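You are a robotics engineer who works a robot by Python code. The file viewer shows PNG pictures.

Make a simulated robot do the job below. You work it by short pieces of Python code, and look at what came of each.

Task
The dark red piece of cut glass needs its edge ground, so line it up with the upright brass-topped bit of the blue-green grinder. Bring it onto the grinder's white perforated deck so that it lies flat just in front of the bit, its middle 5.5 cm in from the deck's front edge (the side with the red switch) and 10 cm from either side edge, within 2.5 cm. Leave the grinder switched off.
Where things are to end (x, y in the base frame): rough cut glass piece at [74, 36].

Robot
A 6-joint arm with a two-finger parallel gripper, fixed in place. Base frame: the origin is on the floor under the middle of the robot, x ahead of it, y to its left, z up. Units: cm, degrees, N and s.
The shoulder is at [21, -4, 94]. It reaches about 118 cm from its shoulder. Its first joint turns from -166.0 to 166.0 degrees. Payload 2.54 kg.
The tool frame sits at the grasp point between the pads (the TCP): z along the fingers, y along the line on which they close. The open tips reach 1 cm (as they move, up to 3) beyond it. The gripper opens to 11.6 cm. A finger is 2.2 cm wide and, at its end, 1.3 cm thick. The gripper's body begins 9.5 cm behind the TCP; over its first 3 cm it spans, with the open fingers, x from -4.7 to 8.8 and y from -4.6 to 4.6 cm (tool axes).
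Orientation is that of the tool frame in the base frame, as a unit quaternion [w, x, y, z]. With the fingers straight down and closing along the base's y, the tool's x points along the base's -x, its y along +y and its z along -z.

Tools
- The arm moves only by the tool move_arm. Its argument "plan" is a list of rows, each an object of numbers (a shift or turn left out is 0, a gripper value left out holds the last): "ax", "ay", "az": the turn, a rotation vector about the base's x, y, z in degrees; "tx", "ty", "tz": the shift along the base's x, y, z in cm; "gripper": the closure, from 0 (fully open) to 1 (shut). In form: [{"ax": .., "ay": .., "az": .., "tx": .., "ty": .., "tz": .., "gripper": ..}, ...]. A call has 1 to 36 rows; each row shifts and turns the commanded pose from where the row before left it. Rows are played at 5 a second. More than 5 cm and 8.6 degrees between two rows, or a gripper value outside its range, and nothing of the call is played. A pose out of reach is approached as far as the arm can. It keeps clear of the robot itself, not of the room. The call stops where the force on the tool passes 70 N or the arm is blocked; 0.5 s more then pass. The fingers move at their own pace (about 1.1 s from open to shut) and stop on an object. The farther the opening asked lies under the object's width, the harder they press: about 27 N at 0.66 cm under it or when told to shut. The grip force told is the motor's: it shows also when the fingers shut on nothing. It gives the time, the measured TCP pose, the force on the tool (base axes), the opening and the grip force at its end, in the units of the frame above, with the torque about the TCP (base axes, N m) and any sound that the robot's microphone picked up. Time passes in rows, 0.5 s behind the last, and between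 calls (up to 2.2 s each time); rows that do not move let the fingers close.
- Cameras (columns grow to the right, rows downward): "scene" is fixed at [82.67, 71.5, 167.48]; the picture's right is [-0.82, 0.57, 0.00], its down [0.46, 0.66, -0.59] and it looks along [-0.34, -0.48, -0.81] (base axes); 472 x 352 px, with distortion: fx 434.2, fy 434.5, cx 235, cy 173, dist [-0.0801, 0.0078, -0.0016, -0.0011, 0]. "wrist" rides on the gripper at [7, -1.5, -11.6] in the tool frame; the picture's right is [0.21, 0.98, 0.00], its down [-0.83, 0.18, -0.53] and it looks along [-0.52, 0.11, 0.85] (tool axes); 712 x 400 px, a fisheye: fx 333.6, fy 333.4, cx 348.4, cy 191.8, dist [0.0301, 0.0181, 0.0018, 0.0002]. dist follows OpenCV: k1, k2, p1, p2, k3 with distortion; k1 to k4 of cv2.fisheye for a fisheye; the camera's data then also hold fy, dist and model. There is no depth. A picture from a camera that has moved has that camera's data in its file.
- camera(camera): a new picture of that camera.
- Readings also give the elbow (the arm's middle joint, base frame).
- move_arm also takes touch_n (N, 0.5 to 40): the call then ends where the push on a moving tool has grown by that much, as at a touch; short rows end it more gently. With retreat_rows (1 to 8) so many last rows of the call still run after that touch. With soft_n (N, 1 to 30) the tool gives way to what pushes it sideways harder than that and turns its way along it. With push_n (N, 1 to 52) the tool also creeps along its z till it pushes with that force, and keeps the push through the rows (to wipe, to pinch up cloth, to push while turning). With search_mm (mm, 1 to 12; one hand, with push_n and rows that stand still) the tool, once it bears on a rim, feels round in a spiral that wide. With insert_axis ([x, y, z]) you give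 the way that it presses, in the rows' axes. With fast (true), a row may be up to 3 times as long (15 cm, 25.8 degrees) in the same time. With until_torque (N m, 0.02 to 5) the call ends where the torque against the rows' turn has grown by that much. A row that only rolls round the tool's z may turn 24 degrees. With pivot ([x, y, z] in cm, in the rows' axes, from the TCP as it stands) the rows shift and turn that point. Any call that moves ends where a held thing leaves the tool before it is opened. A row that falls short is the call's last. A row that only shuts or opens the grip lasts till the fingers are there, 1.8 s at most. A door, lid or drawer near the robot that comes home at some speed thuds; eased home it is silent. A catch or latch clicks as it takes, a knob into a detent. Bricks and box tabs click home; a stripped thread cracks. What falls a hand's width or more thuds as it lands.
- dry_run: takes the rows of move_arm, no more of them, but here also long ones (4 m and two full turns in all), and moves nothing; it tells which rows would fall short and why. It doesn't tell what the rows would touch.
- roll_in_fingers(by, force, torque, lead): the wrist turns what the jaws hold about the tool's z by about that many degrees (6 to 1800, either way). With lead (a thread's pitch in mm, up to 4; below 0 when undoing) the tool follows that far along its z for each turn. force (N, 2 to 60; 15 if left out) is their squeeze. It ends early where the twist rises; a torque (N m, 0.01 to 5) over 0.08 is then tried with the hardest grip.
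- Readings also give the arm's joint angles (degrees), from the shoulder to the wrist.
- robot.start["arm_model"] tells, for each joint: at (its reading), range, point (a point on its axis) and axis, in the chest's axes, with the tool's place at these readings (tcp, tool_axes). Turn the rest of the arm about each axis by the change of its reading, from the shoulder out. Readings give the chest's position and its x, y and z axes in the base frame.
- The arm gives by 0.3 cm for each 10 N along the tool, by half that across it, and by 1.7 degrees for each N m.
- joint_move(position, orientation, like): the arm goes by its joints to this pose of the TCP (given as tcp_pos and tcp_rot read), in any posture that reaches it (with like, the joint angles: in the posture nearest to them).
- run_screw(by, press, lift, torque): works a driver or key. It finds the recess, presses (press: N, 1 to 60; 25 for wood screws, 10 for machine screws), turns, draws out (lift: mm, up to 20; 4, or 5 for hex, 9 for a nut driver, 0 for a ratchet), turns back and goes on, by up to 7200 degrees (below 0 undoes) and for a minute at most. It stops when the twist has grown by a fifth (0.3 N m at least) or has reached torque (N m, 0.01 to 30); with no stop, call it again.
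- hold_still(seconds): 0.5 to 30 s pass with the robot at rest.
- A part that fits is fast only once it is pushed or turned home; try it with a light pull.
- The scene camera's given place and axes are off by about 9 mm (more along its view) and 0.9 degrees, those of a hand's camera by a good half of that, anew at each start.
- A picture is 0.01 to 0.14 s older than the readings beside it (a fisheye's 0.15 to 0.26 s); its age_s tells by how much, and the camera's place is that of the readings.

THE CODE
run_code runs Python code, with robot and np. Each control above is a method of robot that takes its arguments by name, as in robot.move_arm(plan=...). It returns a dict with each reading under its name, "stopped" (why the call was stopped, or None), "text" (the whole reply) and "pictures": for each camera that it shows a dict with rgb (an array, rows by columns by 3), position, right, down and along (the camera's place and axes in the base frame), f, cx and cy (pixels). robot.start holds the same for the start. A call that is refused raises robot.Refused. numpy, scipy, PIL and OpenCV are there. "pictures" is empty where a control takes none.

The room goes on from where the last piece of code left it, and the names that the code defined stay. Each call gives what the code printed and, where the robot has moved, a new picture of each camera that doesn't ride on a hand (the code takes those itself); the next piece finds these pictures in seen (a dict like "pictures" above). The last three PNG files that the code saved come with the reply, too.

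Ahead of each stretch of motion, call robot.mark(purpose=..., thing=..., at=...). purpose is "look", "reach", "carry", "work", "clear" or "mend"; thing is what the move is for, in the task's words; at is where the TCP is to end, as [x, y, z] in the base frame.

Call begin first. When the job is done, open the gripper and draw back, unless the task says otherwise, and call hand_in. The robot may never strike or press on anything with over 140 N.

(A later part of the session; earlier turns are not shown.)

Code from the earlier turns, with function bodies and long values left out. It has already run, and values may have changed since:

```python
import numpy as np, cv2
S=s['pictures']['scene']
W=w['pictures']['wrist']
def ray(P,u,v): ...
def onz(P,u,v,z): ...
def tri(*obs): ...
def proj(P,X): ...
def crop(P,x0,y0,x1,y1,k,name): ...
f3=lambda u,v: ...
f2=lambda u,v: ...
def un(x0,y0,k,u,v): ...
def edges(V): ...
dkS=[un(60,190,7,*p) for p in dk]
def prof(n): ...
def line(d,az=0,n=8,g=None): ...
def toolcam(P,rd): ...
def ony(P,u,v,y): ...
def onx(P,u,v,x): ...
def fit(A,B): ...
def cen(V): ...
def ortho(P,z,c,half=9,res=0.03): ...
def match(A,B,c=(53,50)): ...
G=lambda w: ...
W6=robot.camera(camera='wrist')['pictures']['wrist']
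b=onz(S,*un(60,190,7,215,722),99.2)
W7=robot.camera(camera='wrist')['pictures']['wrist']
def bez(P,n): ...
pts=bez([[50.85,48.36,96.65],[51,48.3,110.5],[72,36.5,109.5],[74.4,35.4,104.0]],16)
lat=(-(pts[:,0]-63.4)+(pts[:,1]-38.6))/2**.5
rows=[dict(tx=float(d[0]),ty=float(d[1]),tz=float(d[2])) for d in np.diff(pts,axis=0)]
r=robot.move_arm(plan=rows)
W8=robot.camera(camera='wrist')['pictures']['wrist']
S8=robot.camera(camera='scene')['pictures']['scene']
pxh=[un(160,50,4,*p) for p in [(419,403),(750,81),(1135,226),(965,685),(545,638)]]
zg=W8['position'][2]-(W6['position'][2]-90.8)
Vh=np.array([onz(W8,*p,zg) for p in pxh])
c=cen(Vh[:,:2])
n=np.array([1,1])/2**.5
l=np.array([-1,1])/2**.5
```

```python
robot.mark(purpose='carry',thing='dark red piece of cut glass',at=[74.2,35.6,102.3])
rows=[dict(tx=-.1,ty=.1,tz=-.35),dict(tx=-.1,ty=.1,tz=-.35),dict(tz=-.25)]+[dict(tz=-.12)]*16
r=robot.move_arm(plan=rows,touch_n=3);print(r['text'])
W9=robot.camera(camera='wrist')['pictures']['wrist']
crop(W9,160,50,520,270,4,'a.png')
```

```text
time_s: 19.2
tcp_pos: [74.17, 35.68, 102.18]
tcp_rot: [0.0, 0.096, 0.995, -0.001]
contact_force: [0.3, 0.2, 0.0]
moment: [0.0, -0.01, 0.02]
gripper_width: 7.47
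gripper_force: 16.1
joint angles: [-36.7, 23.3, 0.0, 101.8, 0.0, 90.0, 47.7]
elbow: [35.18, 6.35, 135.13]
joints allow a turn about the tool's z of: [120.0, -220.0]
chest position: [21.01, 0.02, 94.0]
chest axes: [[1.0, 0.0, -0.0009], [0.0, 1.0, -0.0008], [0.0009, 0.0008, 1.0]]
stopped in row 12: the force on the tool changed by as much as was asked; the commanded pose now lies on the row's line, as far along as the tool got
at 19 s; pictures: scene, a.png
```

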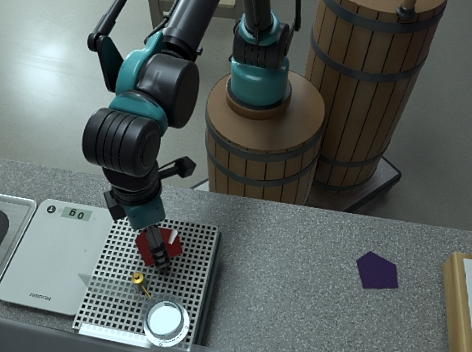

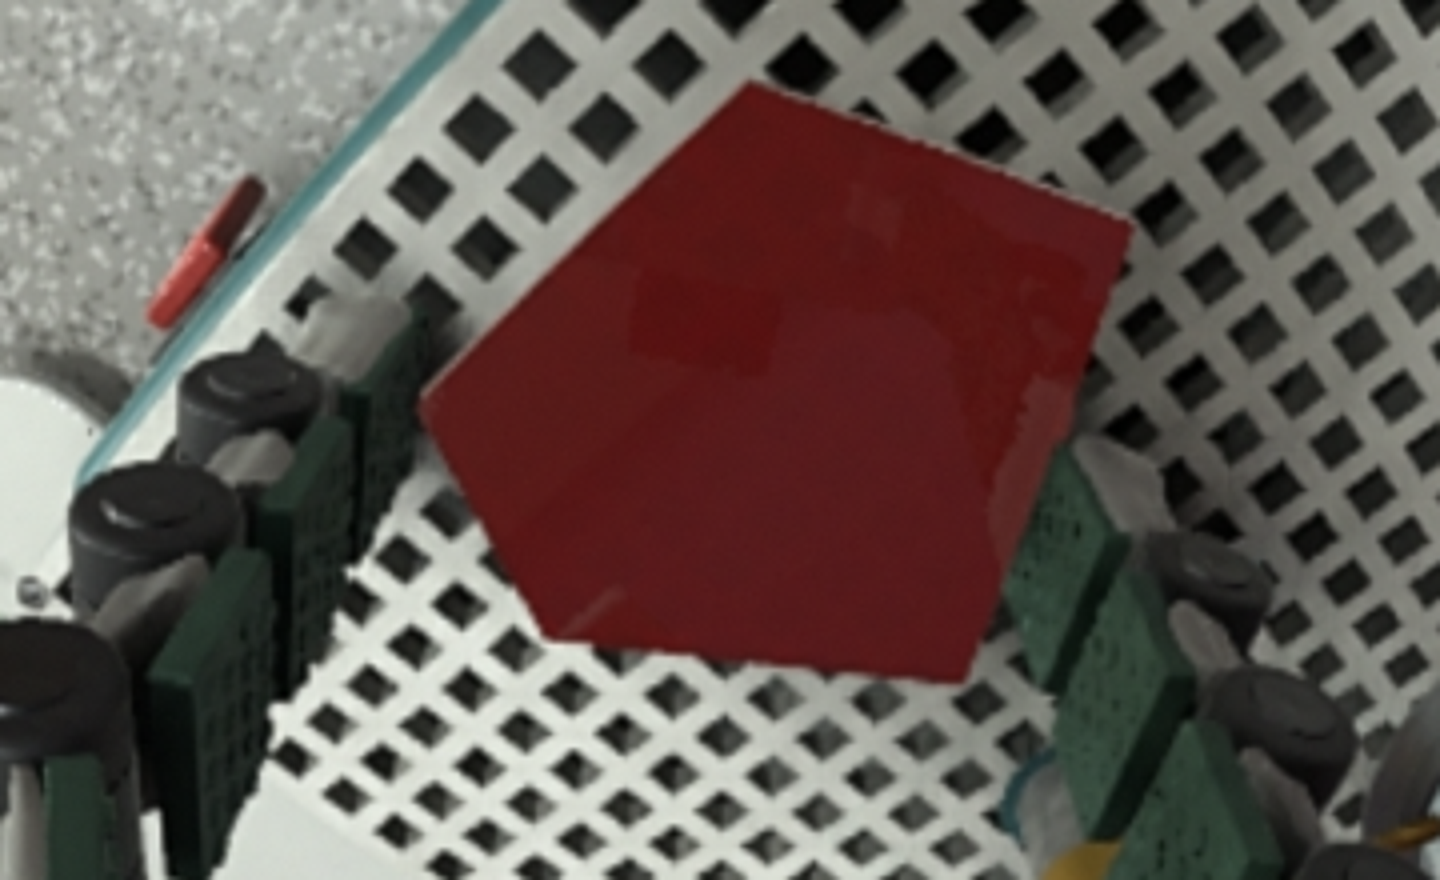

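```python
pts=bez([[74.2,35.65,102.2],[74.2,35.65,110],[73,35,115],[67,31,117]],10)
rows=[dict(gripper=G(8.7))]*3
rows+=[dict(tx=float(d[0]),ty=float(d[1]),tz=float(d[2]),gripper=(G(8.7) if p[2]<108 else 0.0)) for d,p in zip(np.diff(pts,axis=0),pts[1:])]
robot.mark(purpose='clear',thing='dark red piece of cut glass',at=[67,31,117])
r=robot.move_arm(plan=rows);print(r['text'])
WA=robot.camera(camera='wrist')['pictures']['wrist'];SA=robot.camera(camera='scene')['pictures']['scene']
crop(WA,0,0,712,400,2,'w.png');crop(SA,60,190,240,352,7,'s.png')
```

```text
time_s: 22.6
tcp_pos: [67.02, 30.86, 117.11]
tcp_rot: [-0.001, 0.096, 0.995, -0.001]
contact_force: [0.7, -0.1, 0.5]
moment: [0.01, -0.02, 0.02]
gripper_width: 11.58
gripper_force: 0.0
joint angles: [-37.2, 10.8, 0.0, 84.2, 0.0, 90.1, 48.1]
elbow: [27.69, 0.99, 137.72]
joints allow a turn about the tool's z of: [120.0, -220.0]
chest position: [20.96, 0.07, 93.84]
chest axes: [[1.0, 0.0, -0.0007], [0.0, 1.0, -0.0006], [0.0007, 0.0006, 1.0]]
at 23 s; pictures: scene, w.png, s.png
```

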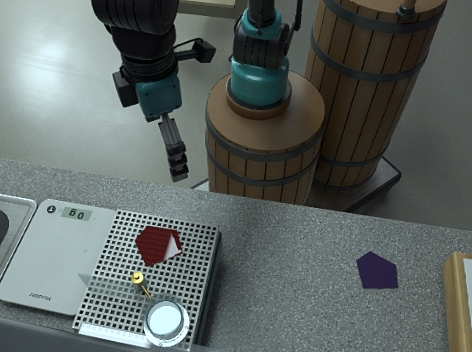

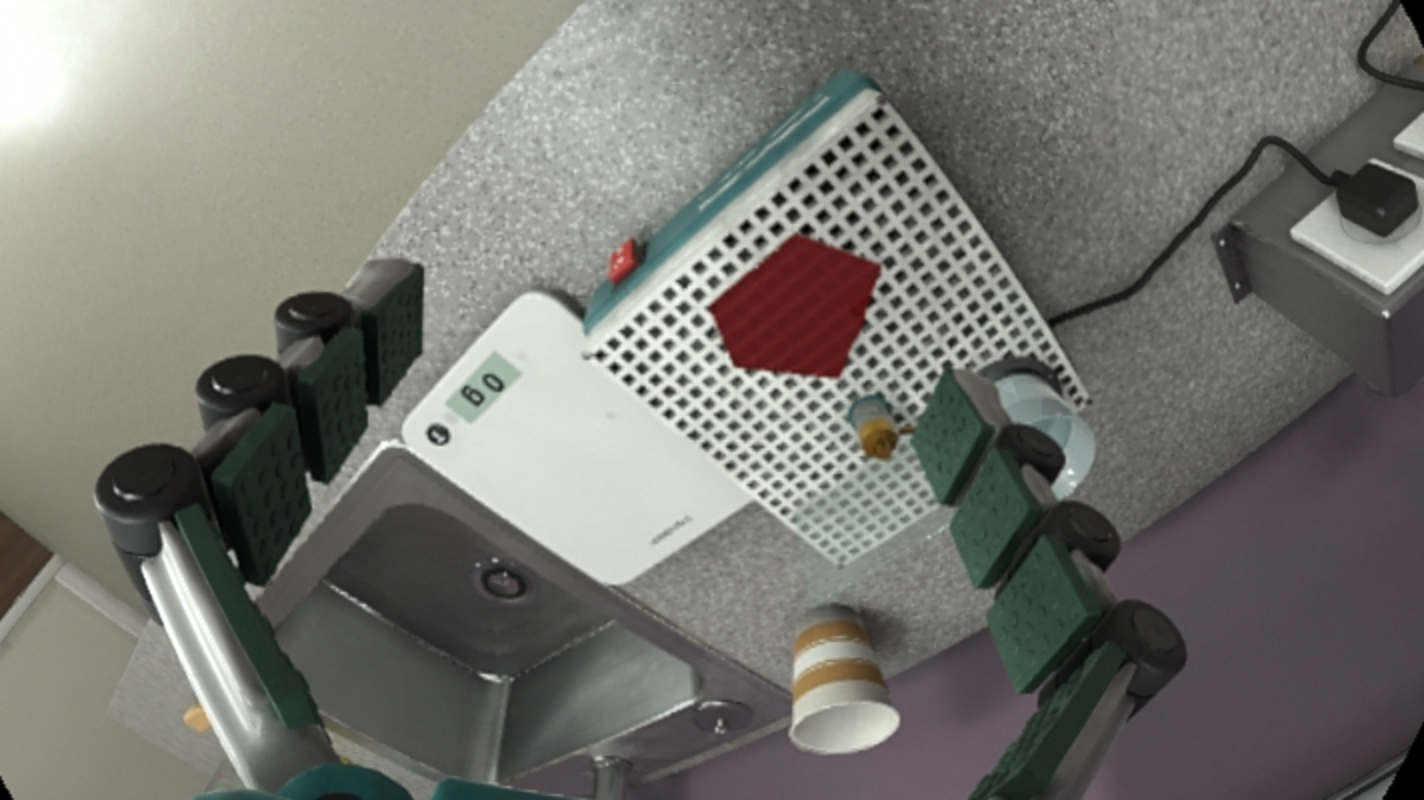

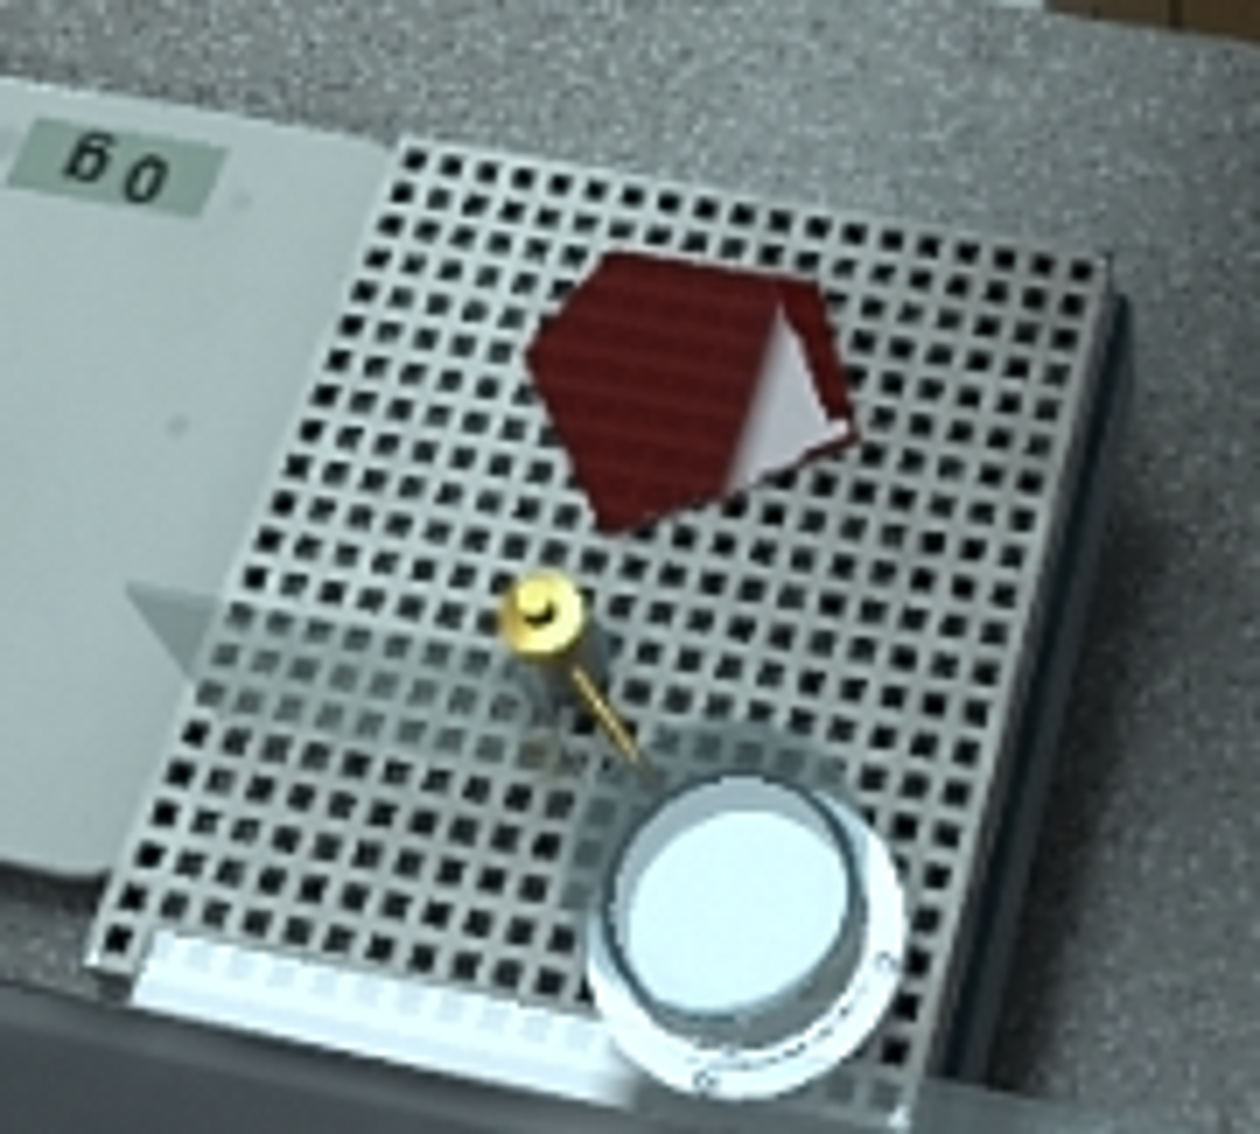

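```python
a=[un(60,190,7,*p) for p in[(607,250),(818,282),(860,440),(605,537),(523,353)]]
b=[f2(*p) for p in[(709,307),(798,233),(881,266),(838,378),(734,366)]]
Vf=np.array([tri((SA,*p),(WA,*q))[0] for p,q in zip(a,b)]);c=cen(Vf[:,:2]);print(Vf,c)
D=np.array([tri((SA,*p),(WA,*f2(*q)))[0] for p,q in zip(dkS,[(585,356),(882,93),(1092,405),(840,567)])]);print(D)
print('front',(c-(D[0,:2]+D[1,:2])/2)@n,'sides',(c-D[0,:2])@l,(D[1,:2]-c)@l)
```

```text
[[73.91 31.45 99.39]
 [69.92 35.41 99.59]
 [71.33 39.66 99.46]
 [77.73 38.37 99.37]
 [77.1  32.87 99.47]] [74.02 35.81]
[[76.84 25.25 99.19]
 [63.28 38.66 99.28]
 [78.98 54.27 99.57]
 [92.47 40.85 99.11]]
front 5.530562024746723 sides 9.467295067089708 9.603630536136391
at 23 s; pictures: none, as the robot has not moved
```

Request:
hand_in()

```text
Handed in.
```

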